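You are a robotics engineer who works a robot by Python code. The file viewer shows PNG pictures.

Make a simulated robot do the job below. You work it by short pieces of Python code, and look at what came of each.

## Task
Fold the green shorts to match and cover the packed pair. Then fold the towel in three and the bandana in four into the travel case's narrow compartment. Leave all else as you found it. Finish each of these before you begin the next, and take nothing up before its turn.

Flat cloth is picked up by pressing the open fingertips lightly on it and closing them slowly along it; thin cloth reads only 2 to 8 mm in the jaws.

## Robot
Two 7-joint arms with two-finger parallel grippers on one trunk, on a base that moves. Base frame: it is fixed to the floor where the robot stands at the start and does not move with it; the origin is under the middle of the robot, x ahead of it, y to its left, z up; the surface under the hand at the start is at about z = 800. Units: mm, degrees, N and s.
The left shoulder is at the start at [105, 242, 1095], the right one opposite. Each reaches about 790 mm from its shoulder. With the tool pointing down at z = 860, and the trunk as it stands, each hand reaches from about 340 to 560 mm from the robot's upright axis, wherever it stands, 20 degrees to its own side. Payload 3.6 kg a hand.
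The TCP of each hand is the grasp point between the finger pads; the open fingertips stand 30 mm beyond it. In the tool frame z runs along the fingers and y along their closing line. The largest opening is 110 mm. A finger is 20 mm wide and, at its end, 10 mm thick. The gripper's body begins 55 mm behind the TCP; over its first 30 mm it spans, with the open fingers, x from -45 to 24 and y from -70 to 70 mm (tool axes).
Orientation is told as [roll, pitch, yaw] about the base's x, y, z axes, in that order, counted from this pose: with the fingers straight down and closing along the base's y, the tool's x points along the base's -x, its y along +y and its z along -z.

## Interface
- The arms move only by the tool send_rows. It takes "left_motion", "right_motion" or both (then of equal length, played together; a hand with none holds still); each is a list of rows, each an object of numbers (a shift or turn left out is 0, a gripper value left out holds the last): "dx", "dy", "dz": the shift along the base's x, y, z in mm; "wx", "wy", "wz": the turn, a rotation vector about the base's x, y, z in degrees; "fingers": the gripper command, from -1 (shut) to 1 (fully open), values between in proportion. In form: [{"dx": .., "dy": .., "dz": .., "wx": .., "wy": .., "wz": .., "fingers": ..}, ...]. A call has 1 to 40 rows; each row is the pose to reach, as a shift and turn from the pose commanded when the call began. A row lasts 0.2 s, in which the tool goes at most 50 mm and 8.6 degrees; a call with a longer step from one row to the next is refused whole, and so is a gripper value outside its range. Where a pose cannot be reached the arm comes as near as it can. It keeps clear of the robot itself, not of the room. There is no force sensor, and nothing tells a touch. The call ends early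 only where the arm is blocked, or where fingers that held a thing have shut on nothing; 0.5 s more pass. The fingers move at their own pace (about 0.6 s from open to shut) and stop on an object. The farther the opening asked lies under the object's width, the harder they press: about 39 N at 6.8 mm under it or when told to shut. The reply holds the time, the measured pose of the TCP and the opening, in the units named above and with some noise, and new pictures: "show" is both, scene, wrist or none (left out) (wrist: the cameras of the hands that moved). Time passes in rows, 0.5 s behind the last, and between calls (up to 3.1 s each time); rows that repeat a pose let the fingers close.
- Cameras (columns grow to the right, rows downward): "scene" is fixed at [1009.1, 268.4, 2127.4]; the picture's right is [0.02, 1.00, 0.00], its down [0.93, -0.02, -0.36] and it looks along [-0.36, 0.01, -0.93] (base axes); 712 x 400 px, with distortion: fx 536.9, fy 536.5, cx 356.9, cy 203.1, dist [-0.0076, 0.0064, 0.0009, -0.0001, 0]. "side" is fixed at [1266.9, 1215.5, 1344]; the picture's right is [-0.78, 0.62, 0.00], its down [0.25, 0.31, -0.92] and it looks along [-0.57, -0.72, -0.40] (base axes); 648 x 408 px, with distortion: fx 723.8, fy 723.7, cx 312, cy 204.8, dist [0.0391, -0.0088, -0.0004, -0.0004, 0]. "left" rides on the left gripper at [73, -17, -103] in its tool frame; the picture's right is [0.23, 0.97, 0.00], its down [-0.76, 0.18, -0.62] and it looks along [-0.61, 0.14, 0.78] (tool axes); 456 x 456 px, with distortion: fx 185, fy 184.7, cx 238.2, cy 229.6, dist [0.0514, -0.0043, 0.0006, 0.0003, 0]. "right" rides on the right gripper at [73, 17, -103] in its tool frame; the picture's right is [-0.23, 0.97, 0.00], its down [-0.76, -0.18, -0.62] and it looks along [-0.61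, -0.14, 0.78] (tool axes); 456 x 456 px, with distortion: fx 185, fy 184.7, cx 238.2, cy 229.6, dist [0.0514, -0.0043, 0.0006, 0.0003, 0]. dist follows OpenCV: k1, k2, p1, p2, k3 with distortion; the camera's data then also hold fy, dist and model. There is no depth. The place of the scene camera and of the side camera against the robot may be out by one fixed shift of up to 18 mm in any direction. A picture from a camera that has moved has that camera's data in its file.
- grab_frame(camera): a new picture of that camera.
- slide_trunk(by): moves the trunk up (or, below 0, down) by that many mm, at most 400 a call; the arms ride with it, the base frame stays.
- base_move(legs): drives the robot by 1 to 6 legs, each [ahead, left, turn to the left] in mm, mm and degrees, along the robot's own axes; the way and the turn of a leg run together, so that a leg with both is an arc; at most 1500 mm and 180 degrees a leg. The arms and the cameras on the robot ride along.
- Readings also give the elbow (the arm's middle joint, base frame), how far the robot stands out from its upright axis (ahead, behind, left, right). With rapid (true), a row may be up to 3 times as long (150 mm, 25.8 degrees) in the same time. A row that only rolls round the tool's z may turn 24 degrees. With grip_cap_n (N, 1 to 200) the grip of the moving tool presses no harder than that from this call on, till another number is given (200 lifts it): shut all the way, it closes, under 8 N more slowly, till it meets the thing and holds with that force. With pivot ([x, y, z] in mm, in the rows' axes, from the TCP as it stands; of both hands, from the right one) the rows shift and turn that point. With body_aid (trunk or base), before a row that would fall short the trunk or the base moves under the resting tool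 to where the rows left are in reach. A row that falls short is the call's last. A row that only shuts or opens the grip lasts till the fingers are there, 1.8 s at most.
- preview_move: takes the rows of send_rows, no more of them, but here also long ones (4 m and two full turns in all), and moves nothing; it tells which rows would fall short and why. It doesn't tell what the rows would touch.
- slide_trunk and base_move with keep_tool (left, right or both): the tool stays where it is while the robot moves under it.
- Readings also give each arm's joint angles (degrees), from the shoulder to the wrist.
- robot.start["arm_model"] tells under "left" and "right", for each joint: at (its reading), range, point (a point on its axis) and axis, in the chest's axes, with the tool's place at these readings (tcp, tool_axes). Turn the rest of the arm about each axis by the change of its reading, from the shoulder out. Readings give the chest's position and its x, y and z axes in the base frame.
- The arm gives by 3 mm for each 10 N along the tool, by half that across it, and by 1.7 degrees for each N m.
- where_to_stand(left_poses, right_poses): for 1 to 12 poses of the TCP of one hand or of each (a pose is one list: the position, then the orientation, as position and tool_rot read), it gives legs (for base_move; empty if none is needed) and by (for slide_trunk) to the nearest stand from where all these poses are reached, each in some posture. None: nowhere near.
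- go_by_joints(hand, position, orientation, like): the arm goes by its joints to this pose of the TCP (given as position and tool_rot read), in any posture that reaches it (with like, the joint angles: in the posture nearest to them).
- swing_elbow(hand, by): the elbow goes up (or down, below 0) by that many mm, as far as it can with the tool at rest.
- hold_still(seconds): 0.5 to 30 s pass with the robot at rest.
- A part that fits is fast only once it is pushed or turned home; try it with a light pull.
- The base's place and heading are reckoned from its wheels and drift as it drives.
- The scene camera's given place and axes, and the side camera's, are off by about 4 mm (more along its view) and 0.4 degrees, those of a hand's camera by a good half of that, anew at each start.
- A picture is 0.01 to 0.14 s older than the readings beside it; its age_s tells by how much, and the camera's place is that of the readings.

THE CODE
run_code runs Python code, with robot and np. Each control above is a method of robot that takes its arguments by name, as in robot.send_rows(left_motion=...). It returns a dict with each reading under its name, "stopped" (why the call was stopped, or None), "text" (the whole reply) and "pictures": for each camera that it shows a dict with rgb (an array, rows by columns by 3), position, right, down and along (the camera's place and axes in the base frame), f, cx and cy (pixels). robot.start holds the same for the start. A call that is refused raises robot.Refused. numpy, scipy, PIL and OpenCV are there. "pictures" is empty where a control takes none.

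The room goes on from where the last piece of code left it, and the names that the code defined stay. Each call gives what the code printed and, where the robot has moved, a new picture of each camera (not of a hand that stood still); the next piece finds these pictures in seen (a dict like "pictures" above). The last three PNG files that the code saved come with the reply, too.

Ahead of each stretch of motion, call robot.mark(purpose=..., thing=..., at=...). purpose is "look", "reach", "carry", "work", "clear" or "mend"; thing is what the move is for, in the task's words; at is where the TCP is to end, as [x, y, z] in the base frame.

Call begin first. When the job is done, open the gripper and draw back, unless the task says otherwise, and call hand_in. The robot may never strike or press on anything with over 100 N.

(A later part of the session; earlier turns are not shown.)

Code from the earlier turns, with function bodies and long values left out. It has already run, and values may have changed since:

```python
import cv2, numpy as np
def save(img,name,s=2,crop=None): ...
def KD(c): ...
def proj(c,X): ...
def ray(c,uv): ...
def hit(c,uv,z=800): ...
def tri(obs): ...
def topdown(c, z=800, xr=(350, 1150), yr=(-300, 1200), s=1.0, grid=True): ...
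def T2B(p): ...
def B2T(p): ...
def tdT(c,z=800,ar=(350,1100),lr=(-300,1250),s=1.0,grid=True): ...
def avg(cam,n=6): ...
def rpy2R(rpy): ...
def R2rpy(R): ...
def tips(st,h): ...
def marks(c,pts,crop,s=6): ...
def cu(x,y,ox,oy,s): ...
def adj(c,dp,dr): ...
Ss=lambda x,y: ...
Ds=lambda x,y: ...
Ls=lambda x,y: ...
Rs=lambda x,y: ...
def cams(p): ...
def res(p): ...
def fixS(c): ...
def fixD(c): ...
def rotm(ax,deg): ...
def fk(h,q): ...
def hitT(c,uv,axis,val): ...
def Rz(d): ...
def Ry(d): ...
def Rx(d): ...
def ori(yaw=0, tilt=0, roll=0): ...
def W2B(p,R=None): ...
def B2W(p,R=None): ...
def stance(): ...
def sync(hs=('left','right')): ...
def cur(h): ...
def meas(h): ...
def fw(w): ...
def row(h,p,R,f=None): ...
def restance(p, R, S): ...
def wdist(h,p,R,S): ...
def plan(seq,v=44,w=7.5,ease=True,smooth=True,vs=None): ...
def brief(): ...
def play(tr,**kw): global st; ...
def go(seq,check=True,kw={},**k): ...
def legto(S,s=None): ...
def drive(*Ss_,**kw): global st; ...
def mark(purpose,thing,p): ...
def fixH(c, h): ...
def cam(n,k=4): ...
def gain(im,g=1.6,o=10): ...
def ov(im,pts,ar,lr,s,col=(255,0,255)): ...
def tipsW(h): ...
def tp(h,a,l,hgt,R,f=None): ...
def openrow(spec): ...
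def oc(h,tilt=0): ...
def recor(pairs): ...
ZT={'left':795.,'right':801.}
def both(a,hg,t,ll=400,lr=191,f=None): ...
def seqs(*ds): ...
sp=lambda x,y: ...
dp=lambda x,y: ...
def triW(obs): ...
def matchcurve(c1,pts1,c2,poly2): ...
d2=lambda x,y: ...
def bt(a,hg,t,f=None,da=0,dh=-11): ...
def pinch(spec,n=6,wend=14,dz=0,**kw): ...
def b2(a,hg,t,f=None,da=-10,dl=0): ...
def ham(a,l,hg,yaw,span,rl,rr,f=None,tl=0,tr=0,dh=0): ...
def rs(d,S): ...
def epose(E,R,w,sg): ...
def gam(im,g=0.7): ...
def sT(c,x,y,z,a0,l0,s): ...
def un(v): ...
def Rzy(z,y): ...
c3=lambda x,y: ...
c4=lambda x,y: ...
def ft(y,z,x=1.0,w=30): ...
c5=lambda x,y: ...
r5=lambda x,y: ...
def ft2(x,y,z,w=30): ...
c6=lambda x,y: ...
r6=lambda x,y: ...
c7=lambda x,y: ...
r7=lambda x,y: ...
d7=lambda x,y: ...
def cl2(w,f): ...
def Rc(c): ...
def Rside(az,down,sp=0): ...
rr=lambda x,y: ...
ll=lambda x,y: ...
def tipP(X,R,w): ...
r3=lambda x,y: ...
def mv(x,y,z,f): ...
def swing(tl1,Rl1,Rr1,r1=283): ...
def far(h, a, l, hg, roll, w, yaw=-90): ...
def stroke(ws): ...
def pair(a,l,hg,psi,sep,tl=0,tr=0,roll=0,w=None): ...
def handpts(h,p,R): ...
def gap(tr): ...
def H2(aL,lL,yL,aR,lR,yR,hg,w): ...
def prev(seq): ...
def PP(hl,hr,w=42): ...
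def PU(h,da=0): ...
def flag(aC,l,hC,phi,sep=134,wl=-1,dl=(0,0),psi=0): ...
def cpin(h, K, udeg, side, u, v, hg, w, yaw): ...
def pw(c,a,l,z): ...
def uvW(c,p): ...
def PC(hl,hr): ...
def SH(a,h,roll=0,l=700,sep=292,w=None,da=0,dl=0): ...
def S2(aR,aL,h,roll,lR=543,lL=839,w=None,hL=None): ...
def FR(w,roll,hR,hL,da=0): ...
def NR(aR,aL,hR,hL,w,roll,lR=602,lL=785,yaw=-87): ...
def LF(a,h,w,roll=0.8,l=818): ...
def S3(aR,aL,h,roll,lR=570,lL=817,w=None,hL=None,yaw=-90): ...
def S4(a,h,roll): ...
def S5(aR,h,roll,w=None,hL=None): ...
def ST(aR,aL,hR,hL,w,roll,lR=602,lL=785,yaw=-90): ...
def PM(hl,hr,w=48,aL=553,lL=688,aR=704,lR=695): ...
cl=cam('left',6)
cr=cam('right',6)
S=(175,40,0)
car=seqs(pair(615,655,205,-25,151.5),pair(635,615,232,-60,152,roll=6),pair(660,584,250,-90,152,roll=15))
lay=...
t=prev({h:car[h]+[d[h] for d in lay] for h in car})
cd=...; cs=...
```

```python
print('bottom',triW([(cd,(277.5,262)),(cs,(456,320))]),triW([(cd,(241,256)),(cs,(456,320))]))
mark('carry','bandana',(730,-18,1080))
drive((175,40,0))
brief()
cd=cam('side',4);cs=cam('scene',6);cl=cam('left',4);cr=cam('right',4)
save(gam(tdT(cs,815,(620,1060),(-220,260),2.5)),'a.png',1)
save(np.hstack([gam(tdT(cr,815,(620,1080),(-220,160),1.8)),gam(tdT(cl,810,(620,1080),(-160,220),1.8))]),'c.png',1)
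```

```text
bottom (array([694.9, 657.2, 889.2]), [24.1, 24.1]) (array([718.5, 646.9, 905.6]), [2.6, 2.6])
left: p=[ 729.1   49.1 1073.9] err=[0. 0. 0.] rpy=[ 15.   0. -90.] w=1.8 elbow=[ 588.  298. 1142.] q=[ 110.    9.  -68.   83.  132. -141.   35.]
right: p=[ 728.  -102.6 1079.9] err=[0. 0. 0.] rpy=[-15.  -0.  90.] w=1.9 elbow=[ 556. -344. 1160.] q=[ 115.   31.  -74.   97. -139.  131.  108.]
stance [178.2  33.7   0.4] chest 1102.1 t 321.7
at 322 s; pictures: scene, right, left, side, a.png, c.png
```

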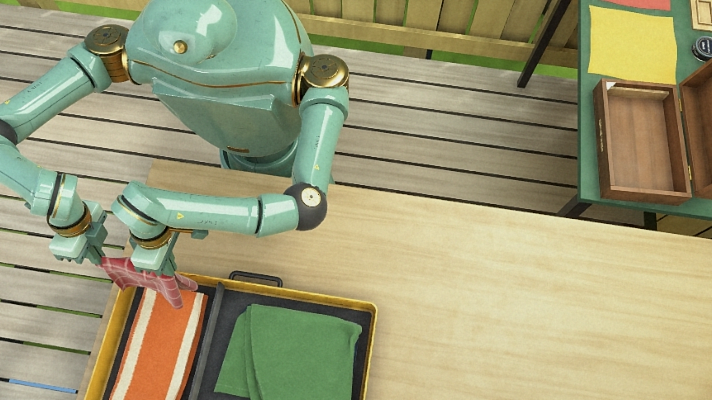

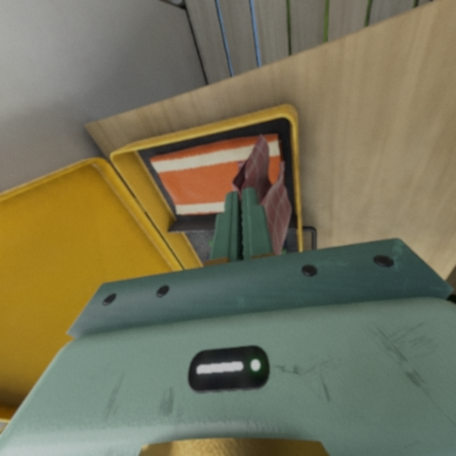

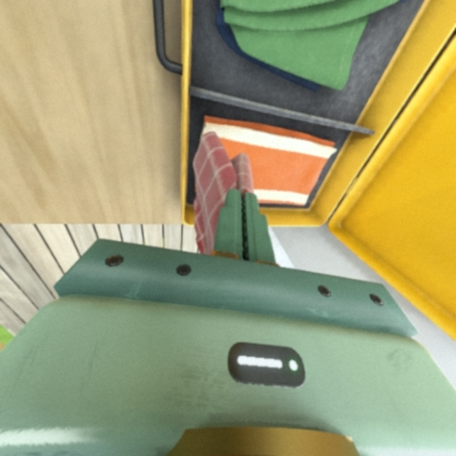

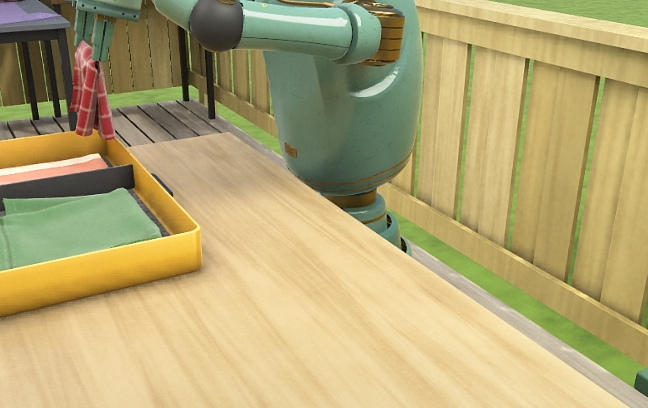

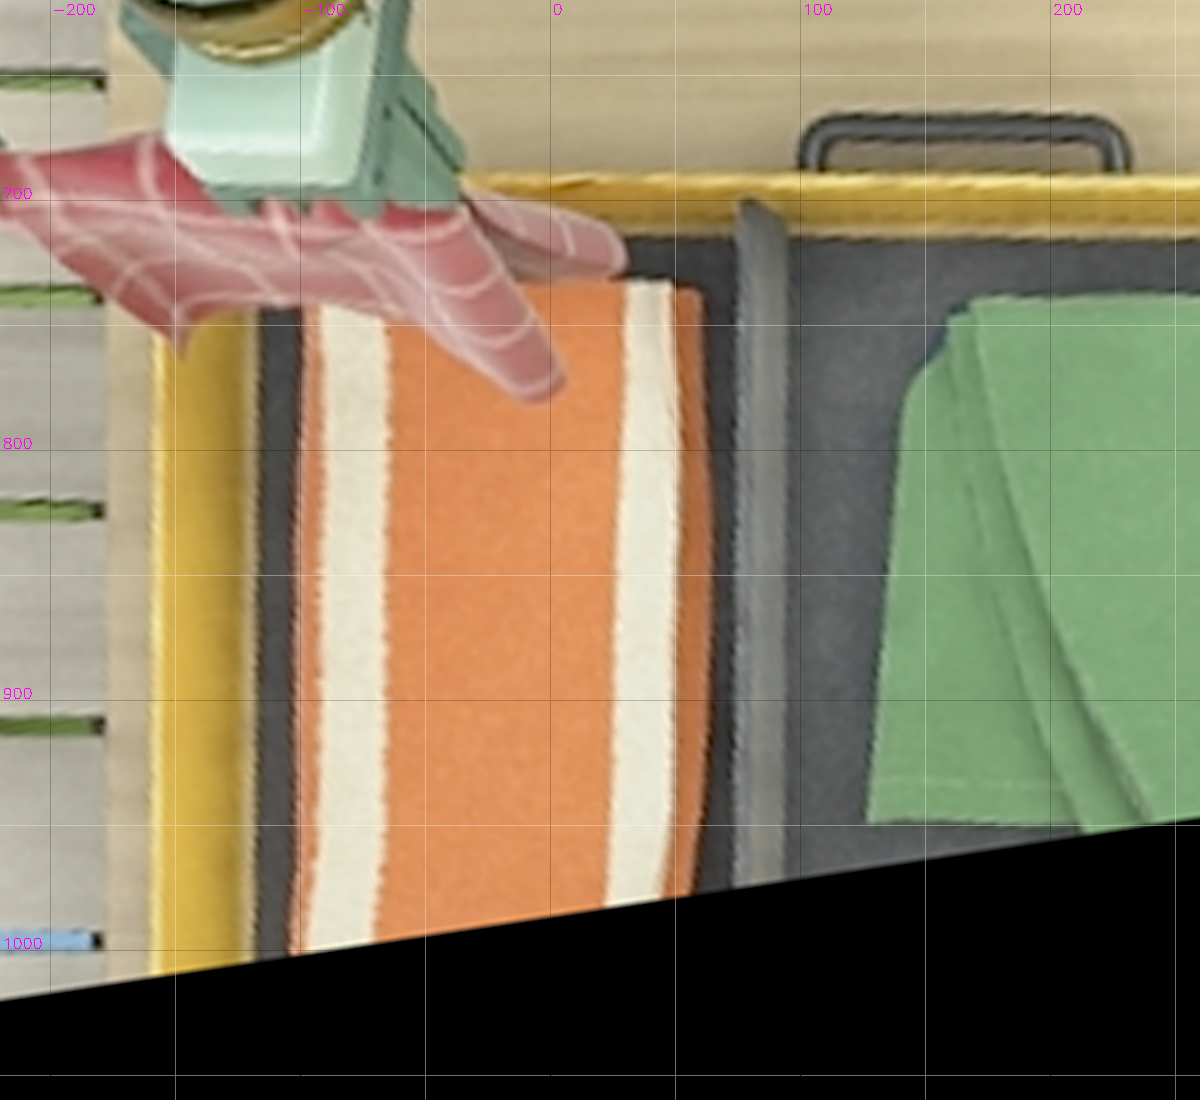

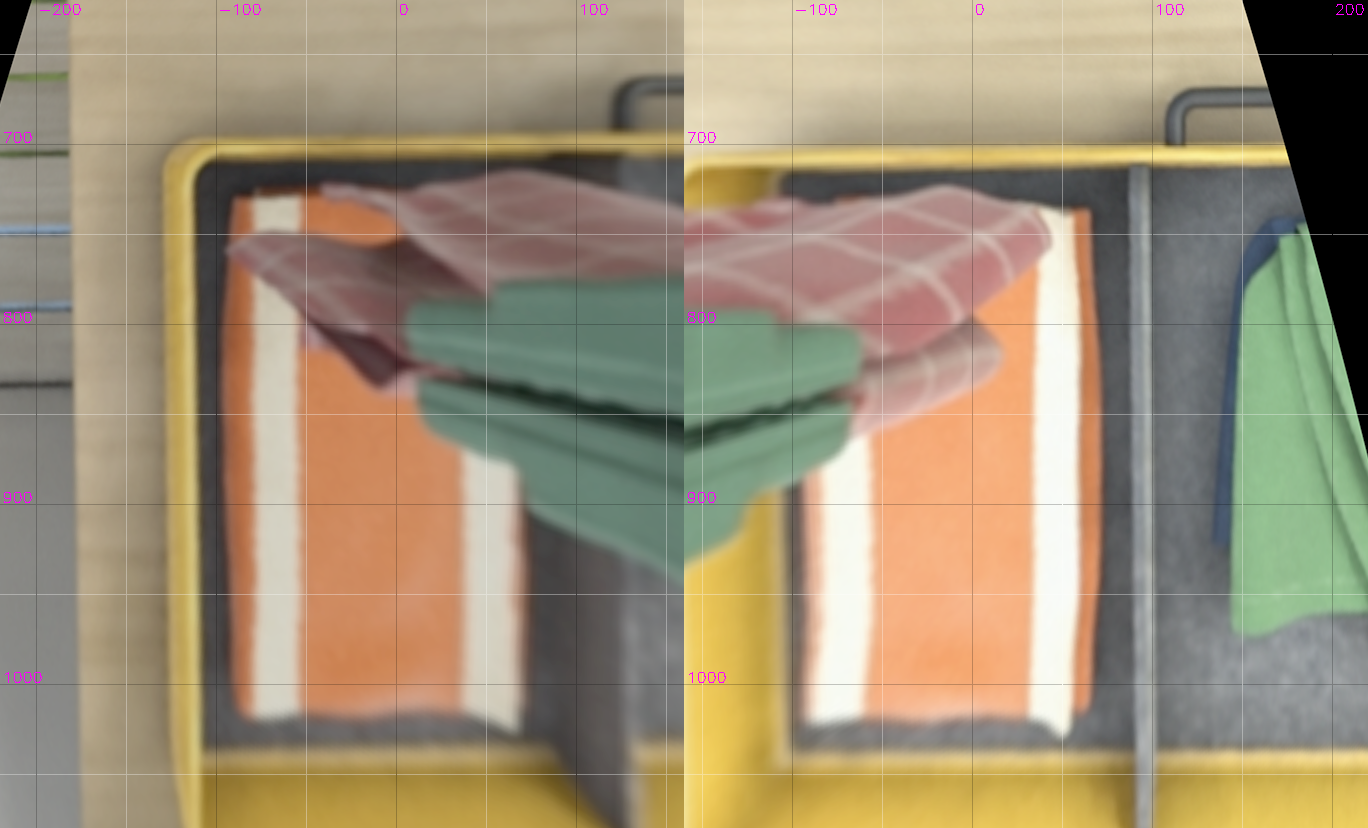

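```python
LC=-11.5
def PL(a,h,r,w=None,l=None): return pair(a,LC if l is None else l,h,-90,152,roll=r,w=-1 if w is None else w)
a1=seqs(PL(850,245,28,l=-16),PL(940,222,38))
a2=seqs(PL(950,175,40),PL(945,160,39),PL(900,148,35),PL(850,112,29),PL(805,62,23),PL(782,30,20))
t=prev({h:a1[h]+a2[h] for h in a1});print(t[:700])
if 'every row' in t:
    mark('carry','bandana',(922,-11,1045));print(go(a1,v=28))
    brief()
    cd=cam('side',4);cl=cam('left',4);cr=cam('right',4)
    save(np.hstack([gam(tdT(cr,905,(820,1100),(-200,60),2.6)),gam(tdT(cl,900,(820,1100),(-100,160),2.6))]),'c.png',1)
    save(gam(cd['rgb'],.8),'b.png',4,(0,0,220,260))
    print(B2W(cl['position']).round(),B2W(cr['position']).round())
```

```text
every row is in reach
True
left: p=[ 921.9   64.3 1040.8] err=[ 0.3 -0.2  0.2] rpy=[ 38.   0. -90.] w=1.8 elbow=[ 589.  235. 1098.] q=[ 100.   -4.  -56.   47.   68. -100.  -19.]
right: p=[ 921.1  -88.  1046. ] err=[-0.5 -0.5 -0.6] rpy=[-38.  -0.  90.] w=1.9 elbow=[ 585. -270. 1135.] q=[ 110.   17.  -81.   62. -144.   90.  110.]
stance [178.2  33.6   0.4] chest 1102.5 t 324.6
[ 826.  122. 1111.] [ 820. -177. 1116.]
at 325 s; pictures: scene, right, left, side, c.png, b.png
```

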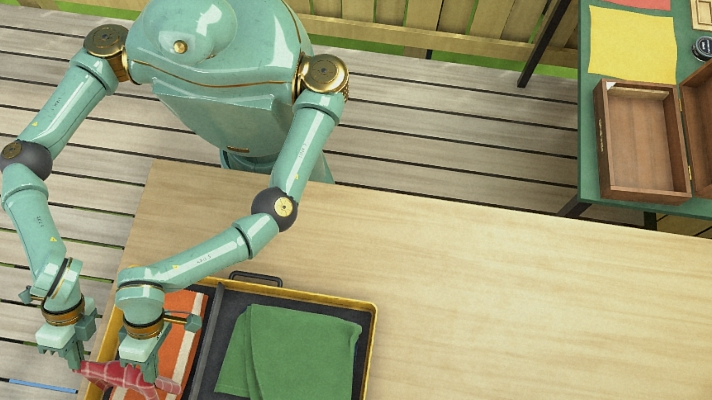

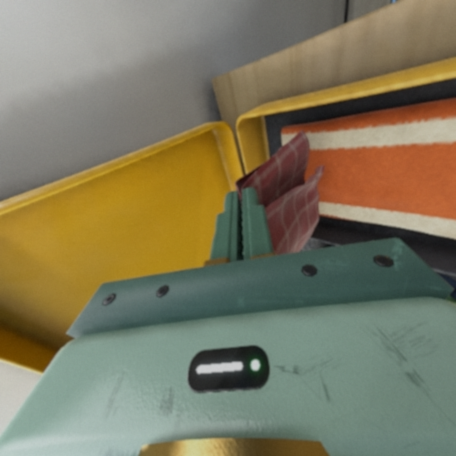

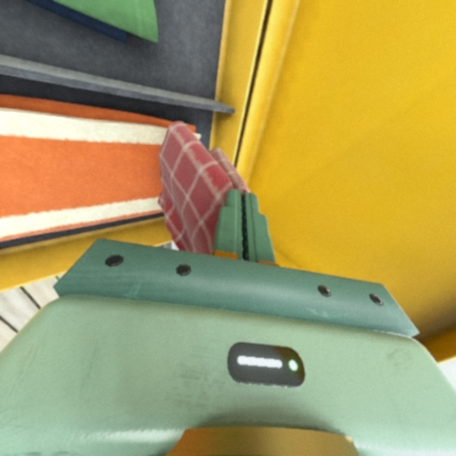

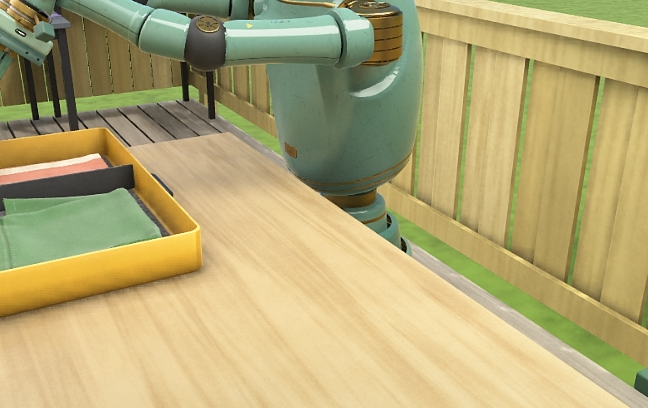

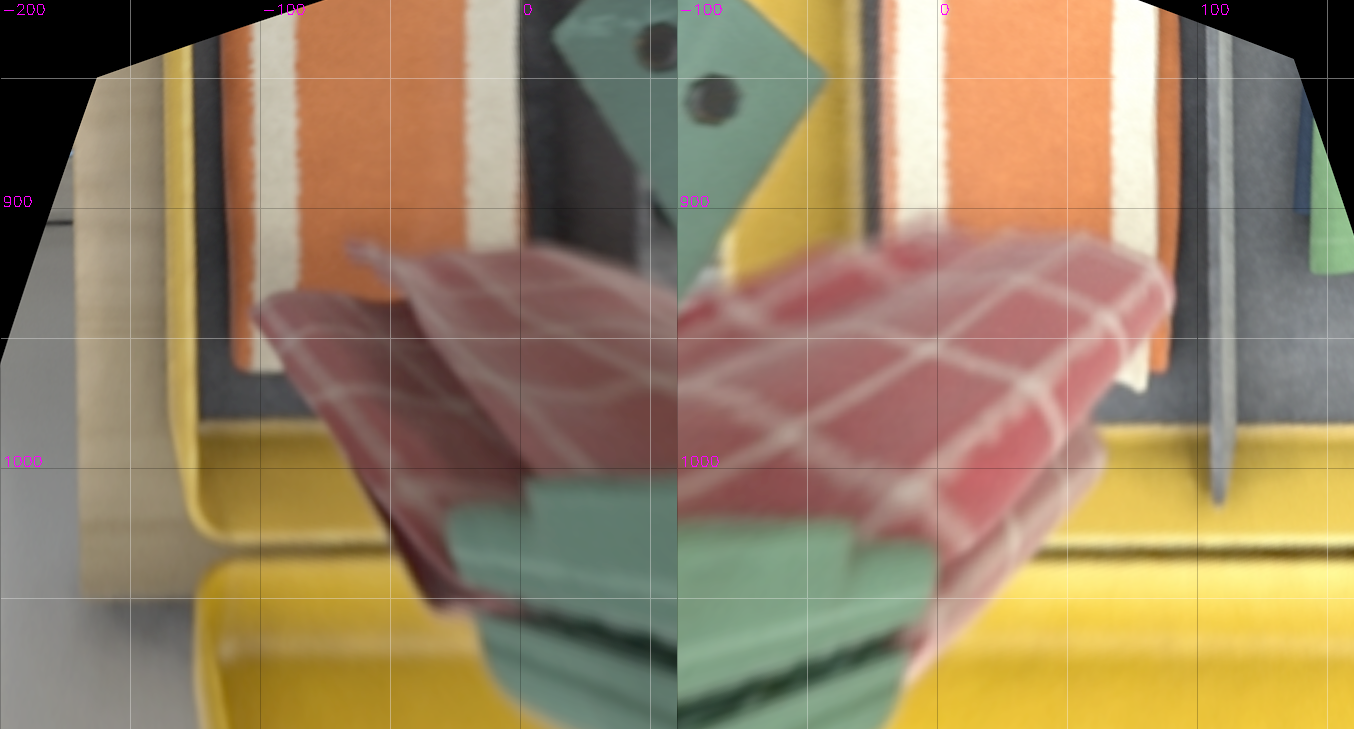

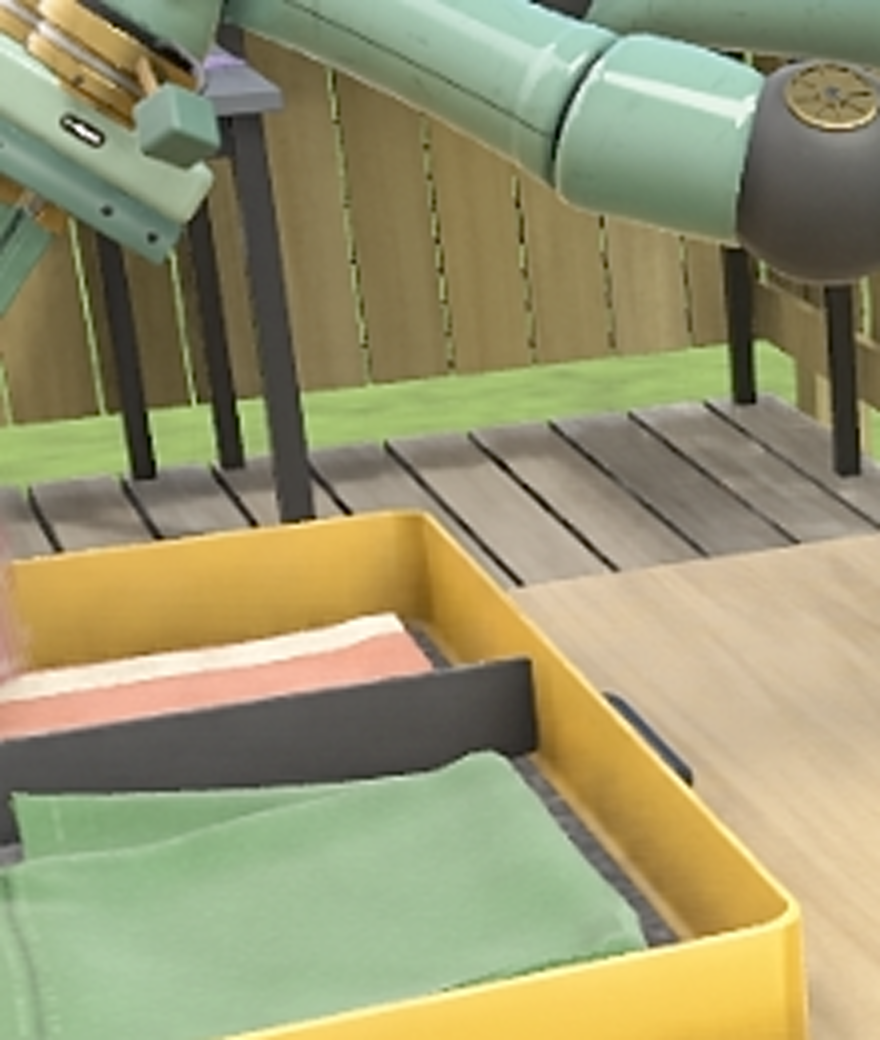

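```python
LC=-15.5
mark('carry','bandana',(770,-15,858))
print(go(seqs(PL(942,180,39),PL(932,161,38),PL(890,146,34),PL(845,112,29),PL(805,66,23),PL(783,34,20)),vs=[20,16,22,24,22,14]))
brief()
cd=cam('side',6);cs=cam('scene',8);cl=cam('left',4);cr=cam('right',4)
save(gam(tdT(cs,822,(680,1040),(-180,160),3)),'a.png',1)
save(np.hstack([gam(tdT(cr,822,(700,1040),(-150,110),2.6)),gam(tdT(cl,817,(700,1040),(-130,130),2.6))]),'c.png',1)
save(gam(cd['rgb'],.8),'b.png',6,(0,60,200,220))
```

```text
True
left: p=[772.7  60.3 857.3] err=[-0.1 -0.2  0.1] rpy=[ 20.  -0. -90.] w=1.8 elbow=[561. 300. 964.] q=[  76.    9.  -63.   85.   83. -121.   12.]
right: p=[772.4 -92.  862.4] err=[-0.4 -0.5 -0.8] rpy=[-20.   0.  90.] w=1.9 elbow=[ 560. -341. 1050.] q=[  94.   31.  -87.   96. -147.   97.  128.]
stance [178.2  33.6   0.4] chest 1101.6 t 328.8
at 329 s; pictures: scene, right, left, side, a.png, c.png, b.png
```

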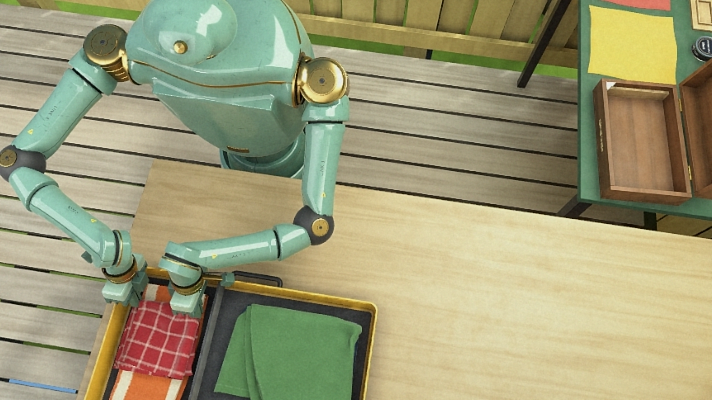

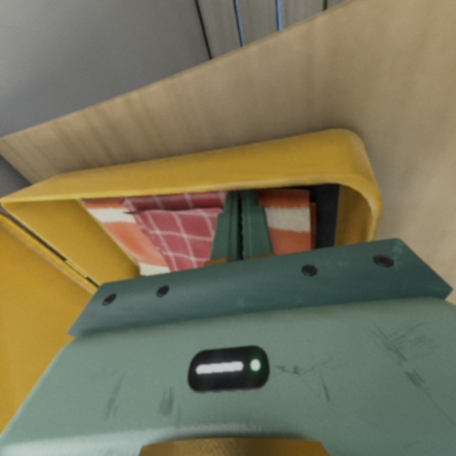

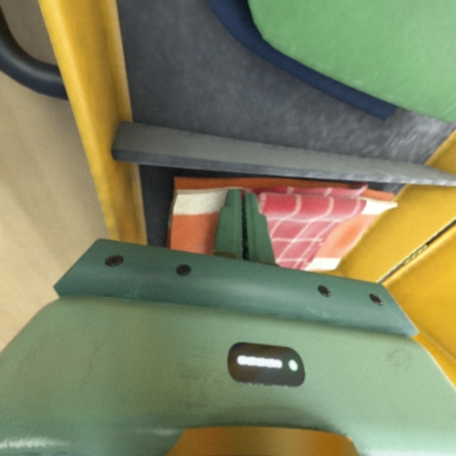

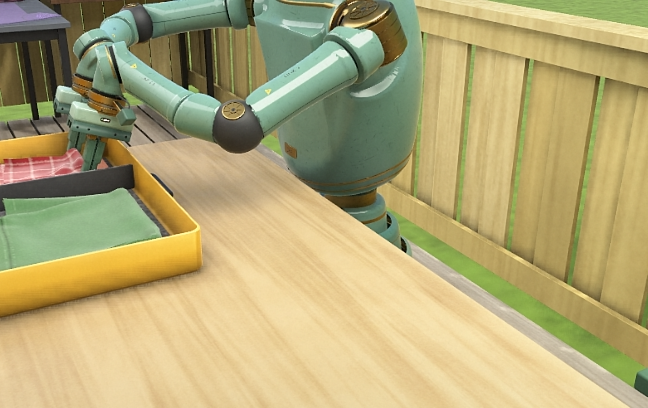

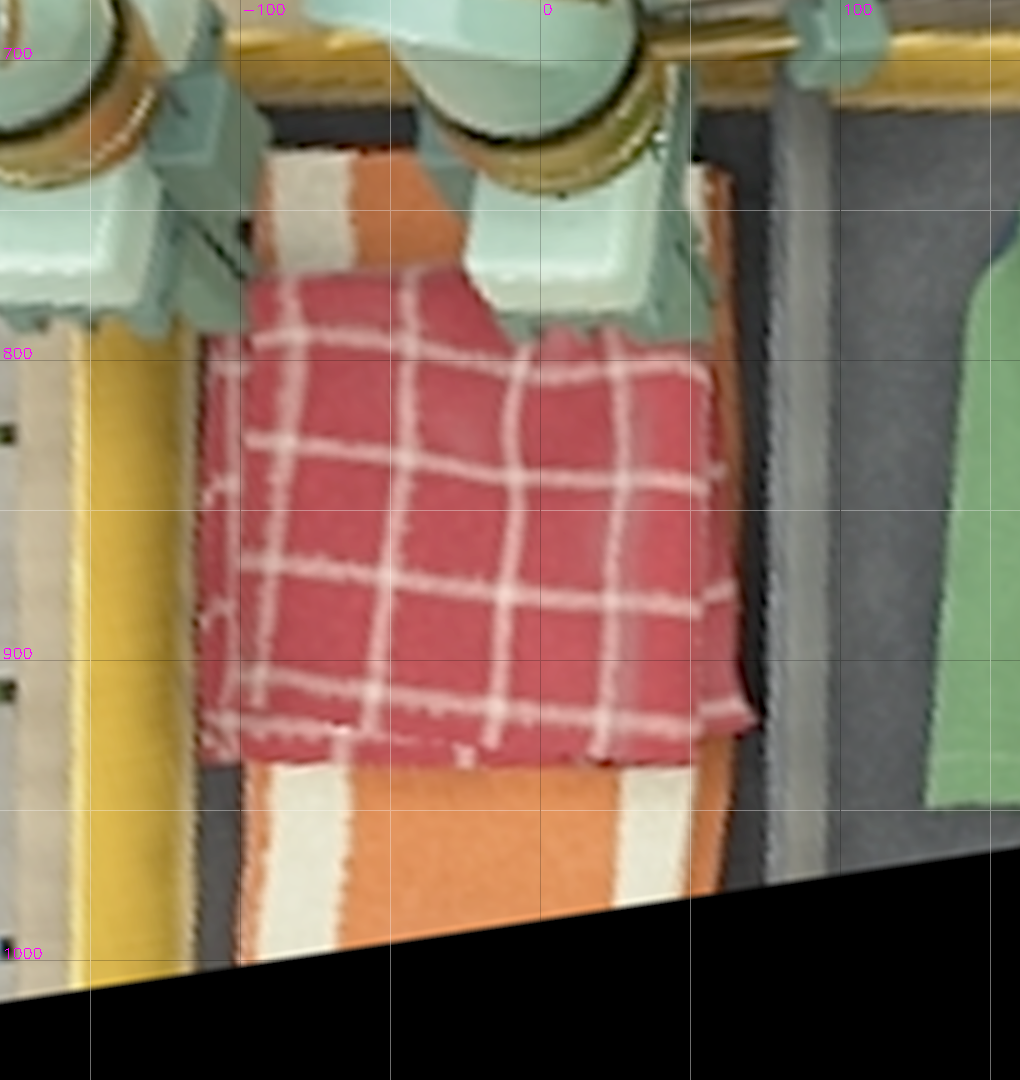

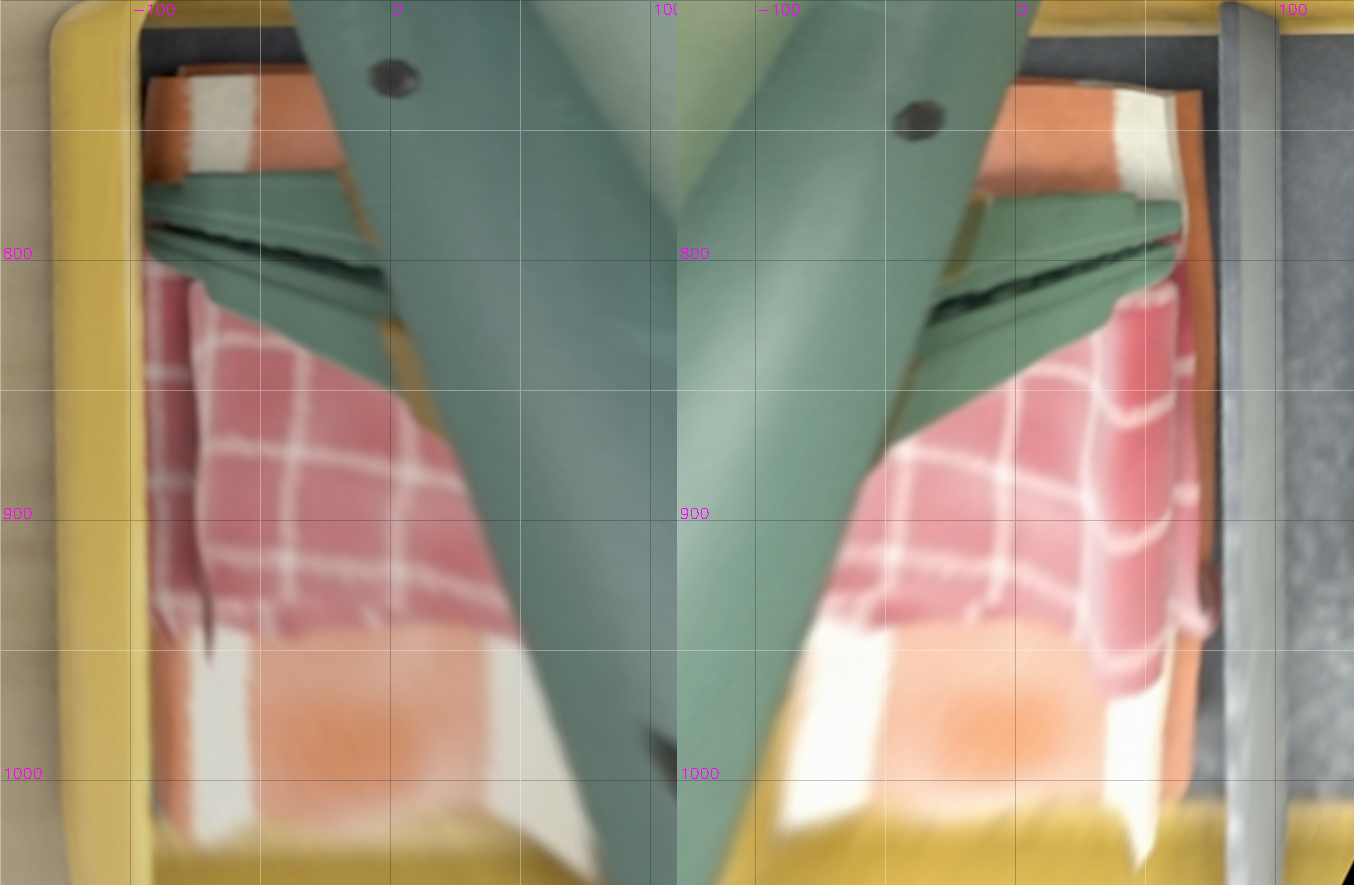

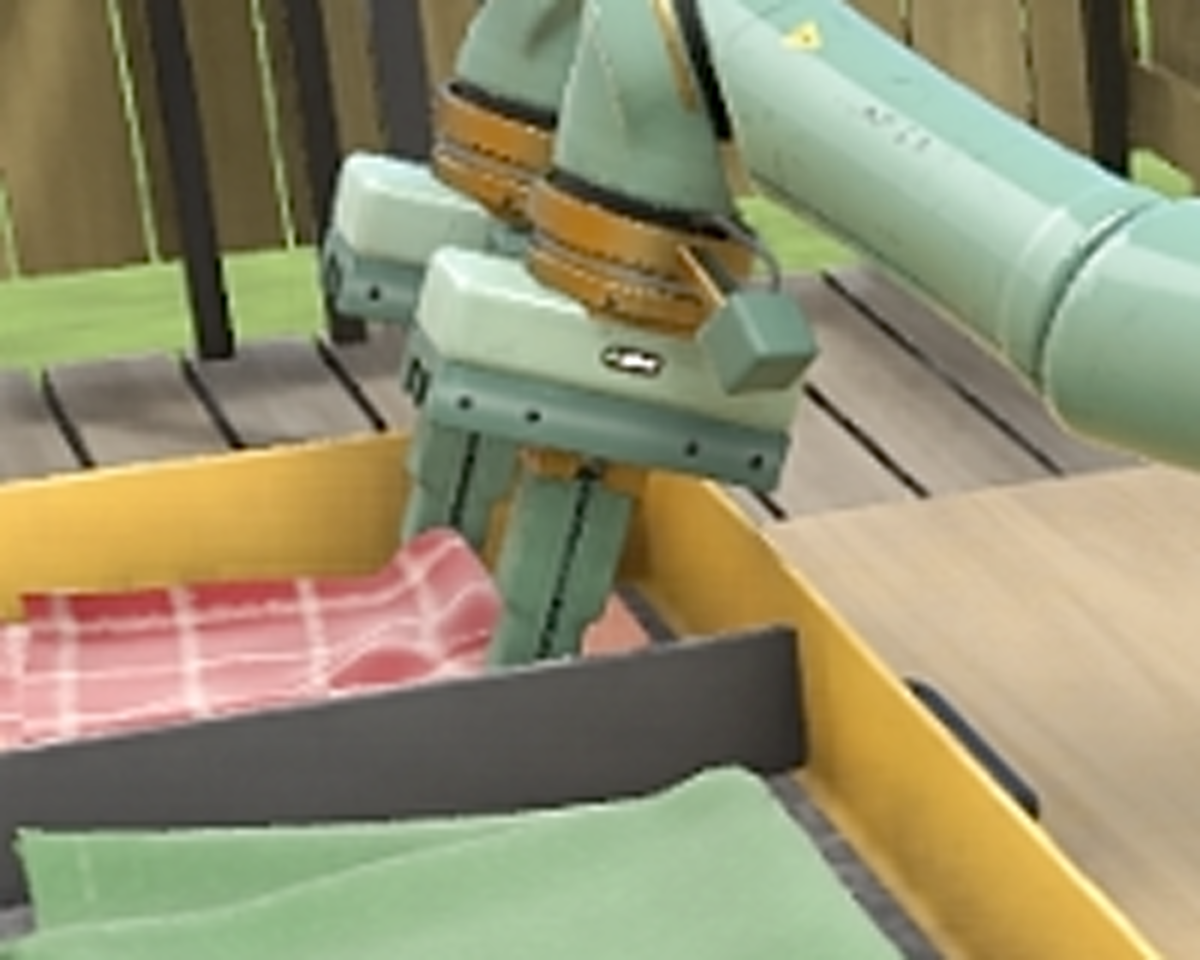

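```python
mark('clear','bandana',(780,-15,935))
print(play({h:[PL(780,32,20,14)[h],PL(776,33,19,24)[h]] for h in ('left','right')}))
print(go(seqs(PL(772,62,16,26),PL(778,105,10,26)),v=22))
brief()
cd=cam('side',6);cs=cam('scene',8);cl=cam('left',4);cr=cam('right',4)
save(gam(tdT(cs,822,(680,1040),(-180,160),3)),'a.png',1)
save(np.hstack([gam(tdT(cr,822,(700,1040),(-150,110),2.6)),gam(tdT(cl,817,(700,1040),(-130,130),2.6))]),'c.png',1)
save(gam(cd['rgb'],.8),'b.png',7,(0,80,170,210))
```

```text
True
True
left: p=[773.1  60.1 929.9] err=[ 0.3 -0.4  0.4] rpy=[ 10.  -0. -90.] w=26.9 elbow=[ 584.  287. 1025.] q=[  88.    6.  -61.   76.  107. -134.   18.]
right: p=[773.4 -92.5 934.7] err=[ 0.6 -1.  -0.8] rpy=[-10.   0.  90.] w=27.0 elbow=[ 571. -326. 1099.] q=[ 103.   28.  -85.   88. -134.  109.  115.]
stance [178.2  33.6   0.4] chest 1101.5 t 331.7
at 332 s; pictures: scene, right, left, side, a.png, c.png, b.png
```

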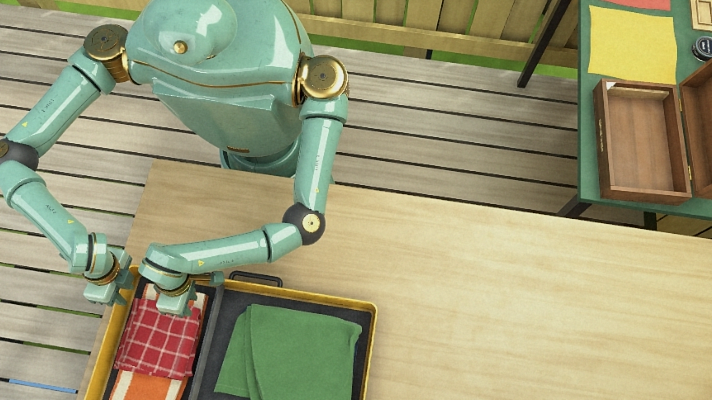

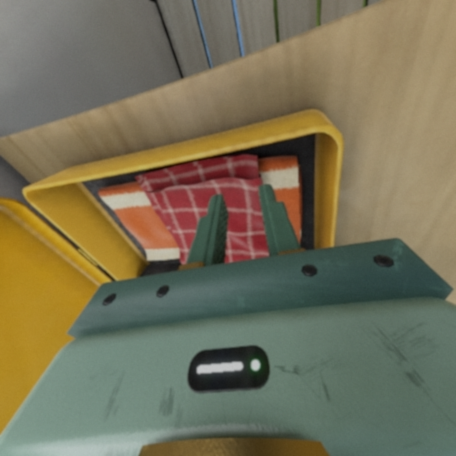

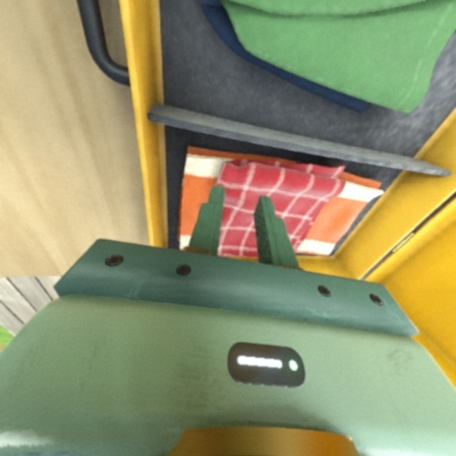

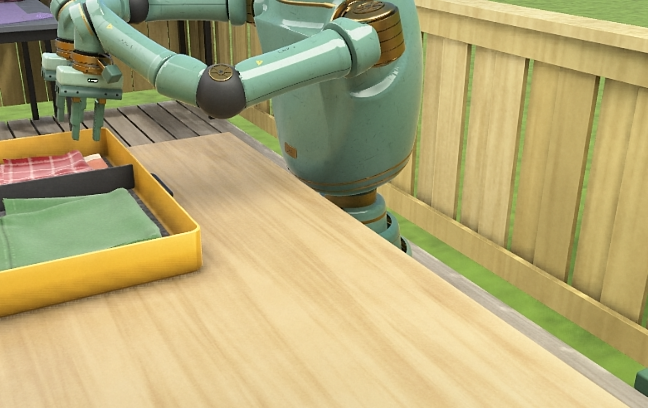

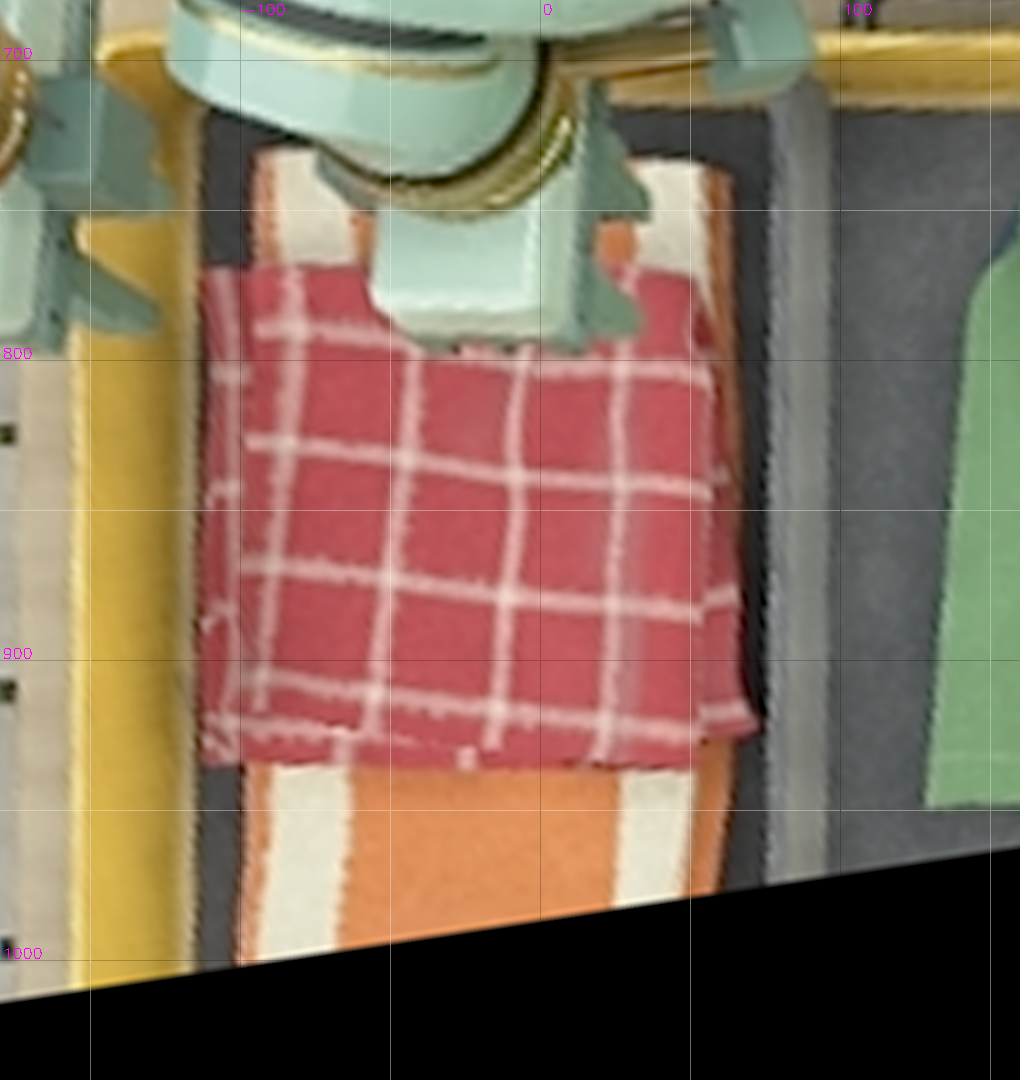

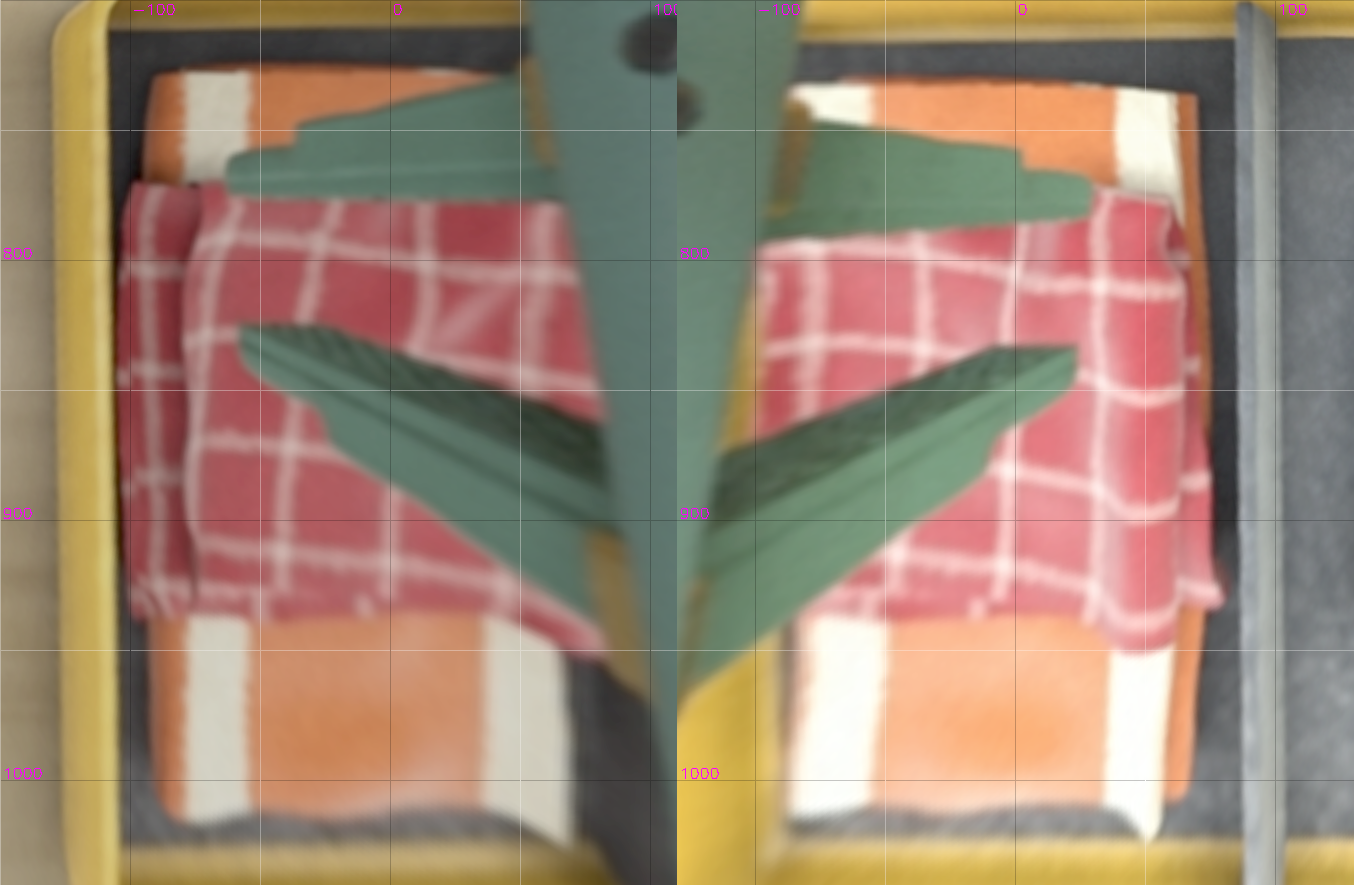

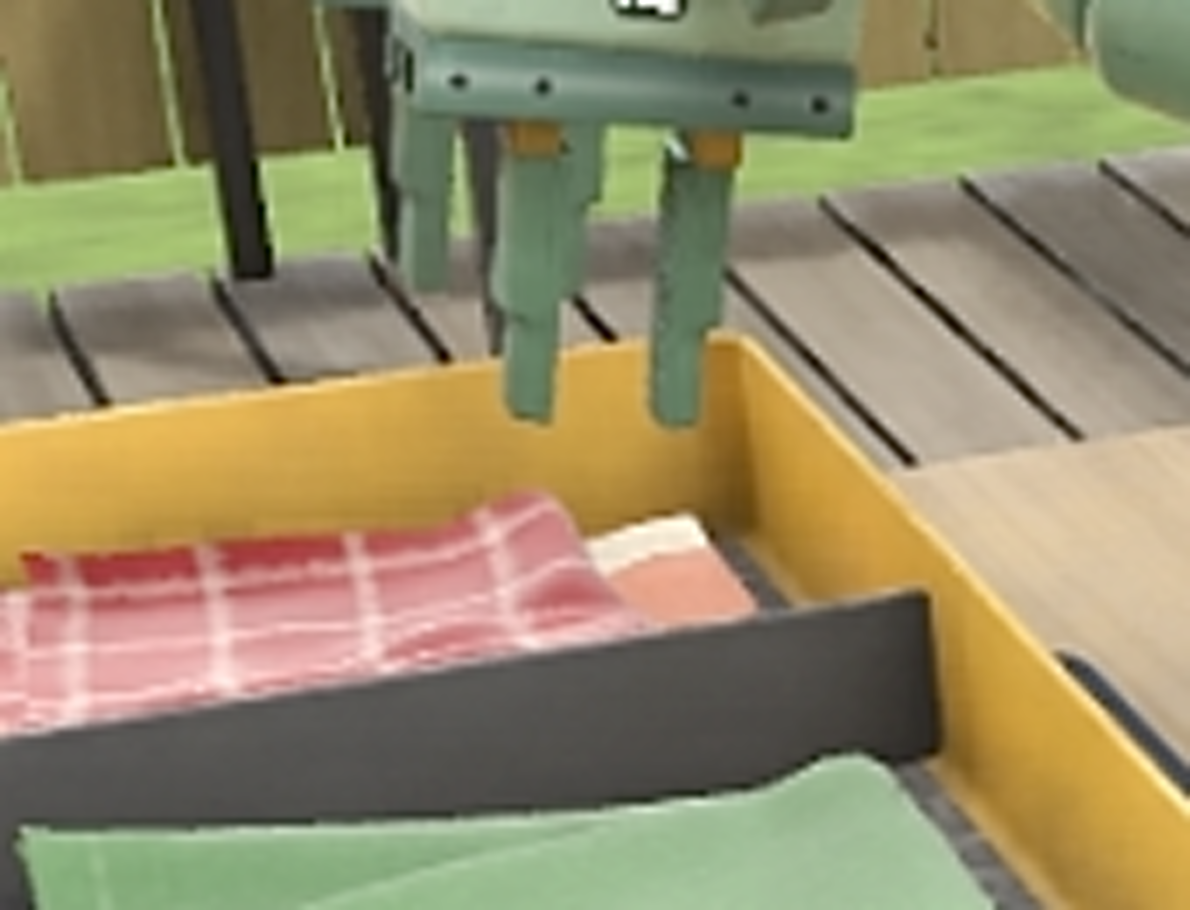

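```python
print('fold apex right',hitT(cd,np.array([[77,150.7]]),1,-88).round())
print('T edge',hitT(cd,np.array([[30,158.0],[5,159]]),1,-92).round())
print('towel corner',hitT(cd,np.array([[99,153.7]]),1,-97).round())
def mt(ps,pc,c,z): return triW([(cs,pw(cs,ps[0],ps[1],822)),(c,pw(c,pc[0],pc[1],z))])
def mh(pR,pL):
    o=[];
    for c,p,z in ((cr,pR,822),(cl,pL,817)):
        o.append((c,pw(c,p[0],p[1],z)))
    return o
def triH(pR,pL):
    A=np.zeros((3,3));b=np.zeros(3)
    for (c,uv),h in zip(mh(pR,pL),('right','left')):
        o=B2W(c['position'])+np.array([0,0,800-ZT[h]]);d=B2W(c['position']+ray(c,np.array([uv]))[0])-B2W(c['position']);d/=np.linalg.norm(d)
        M=np.eye(3)-np.outer(d,d);A+=M;b+=M@o
    return np.linalg.solve(A,b).round()
print('hand cams: 2nd col near',triH((793,-30),(795,-37)))
print('3rd col near',triH((803,14),(808,-1)))
print('4th col near',triH((806,55),(811,33)))
print('2nd col mid',triH((873,-39),(872,-42)))
print('3rd col far',triH((918,-1),(921,-6)))
print('4th col far',triH((926,42),(929,30)))
print('tube end',triH((950,78),(949,48)))
```

```text
fold apex right [[775. -88. 838.]]
T edge [[868. -92. 836.]
 [915. -92. 841.]]
towel corner [[729. -97. 821.]]
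hand cams: 2nd col near [771. -48. 826.]
3rd col near [781.  -9. 832.]
4th col near [783.  25. 836.]
2nd col mid [849. -56. 824.]
3rd col far [895. -20. 825.]
4th col far [899.  18. 830.]
tube end [910.  39. 841.]
at 332 s; pictures: none, as the robot has not moved
```

```python
def PT(a,h,r,w): return pair(a,-16,h,-90,130,roll=r,w=w)
for ac,w in ((835,100),(825,84),(815,64)):
    sq=seqs(PT(ac-15,80,3,w),PT(ac,45,0,w),PT(ac,18,0,w))
    t=prev(sq);print(ac,t[:300])
    if 'every row' in t: break
if 'every row' in t:
    mark('work','bandana',(ac,-16,846));print(go(sq,vs=[24,20,9]))
    brief()
    cd=cam('side',6);cs=cam('scene',8)
    save(gam(tdT(cs,822,(680,1040),(-180,160),3)),'a.png',1)
    save(gam(cd['rgb'],.8),'b.png',7,(0,80,170,210))
```

```text
835 every row is in reach
True
left: p=[833.6  48.5 845.2] err=[-1.4 -0.5  2.2] rpy=[  0.   0. -90.] w=99.7 elbow=[ 569.  164. 1060.] q=[  93.  -17.  -55.   14.   85. -108.  -28.]
right: p=[835.1 -81.5 852. ] err=[ 0.1 -0.5  3. ] rpy=[ 0.  0. 90.] w=100.2 elbow=[ 592. -236. 1063.] q=[  97.   11.  -88.   49. -128.  104.   95.]
stance [178.2  33.6   0.4] chest 1101.5 t 333.9
at 334 s; pictures: scene, right, left, side, a.png, b.png
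```

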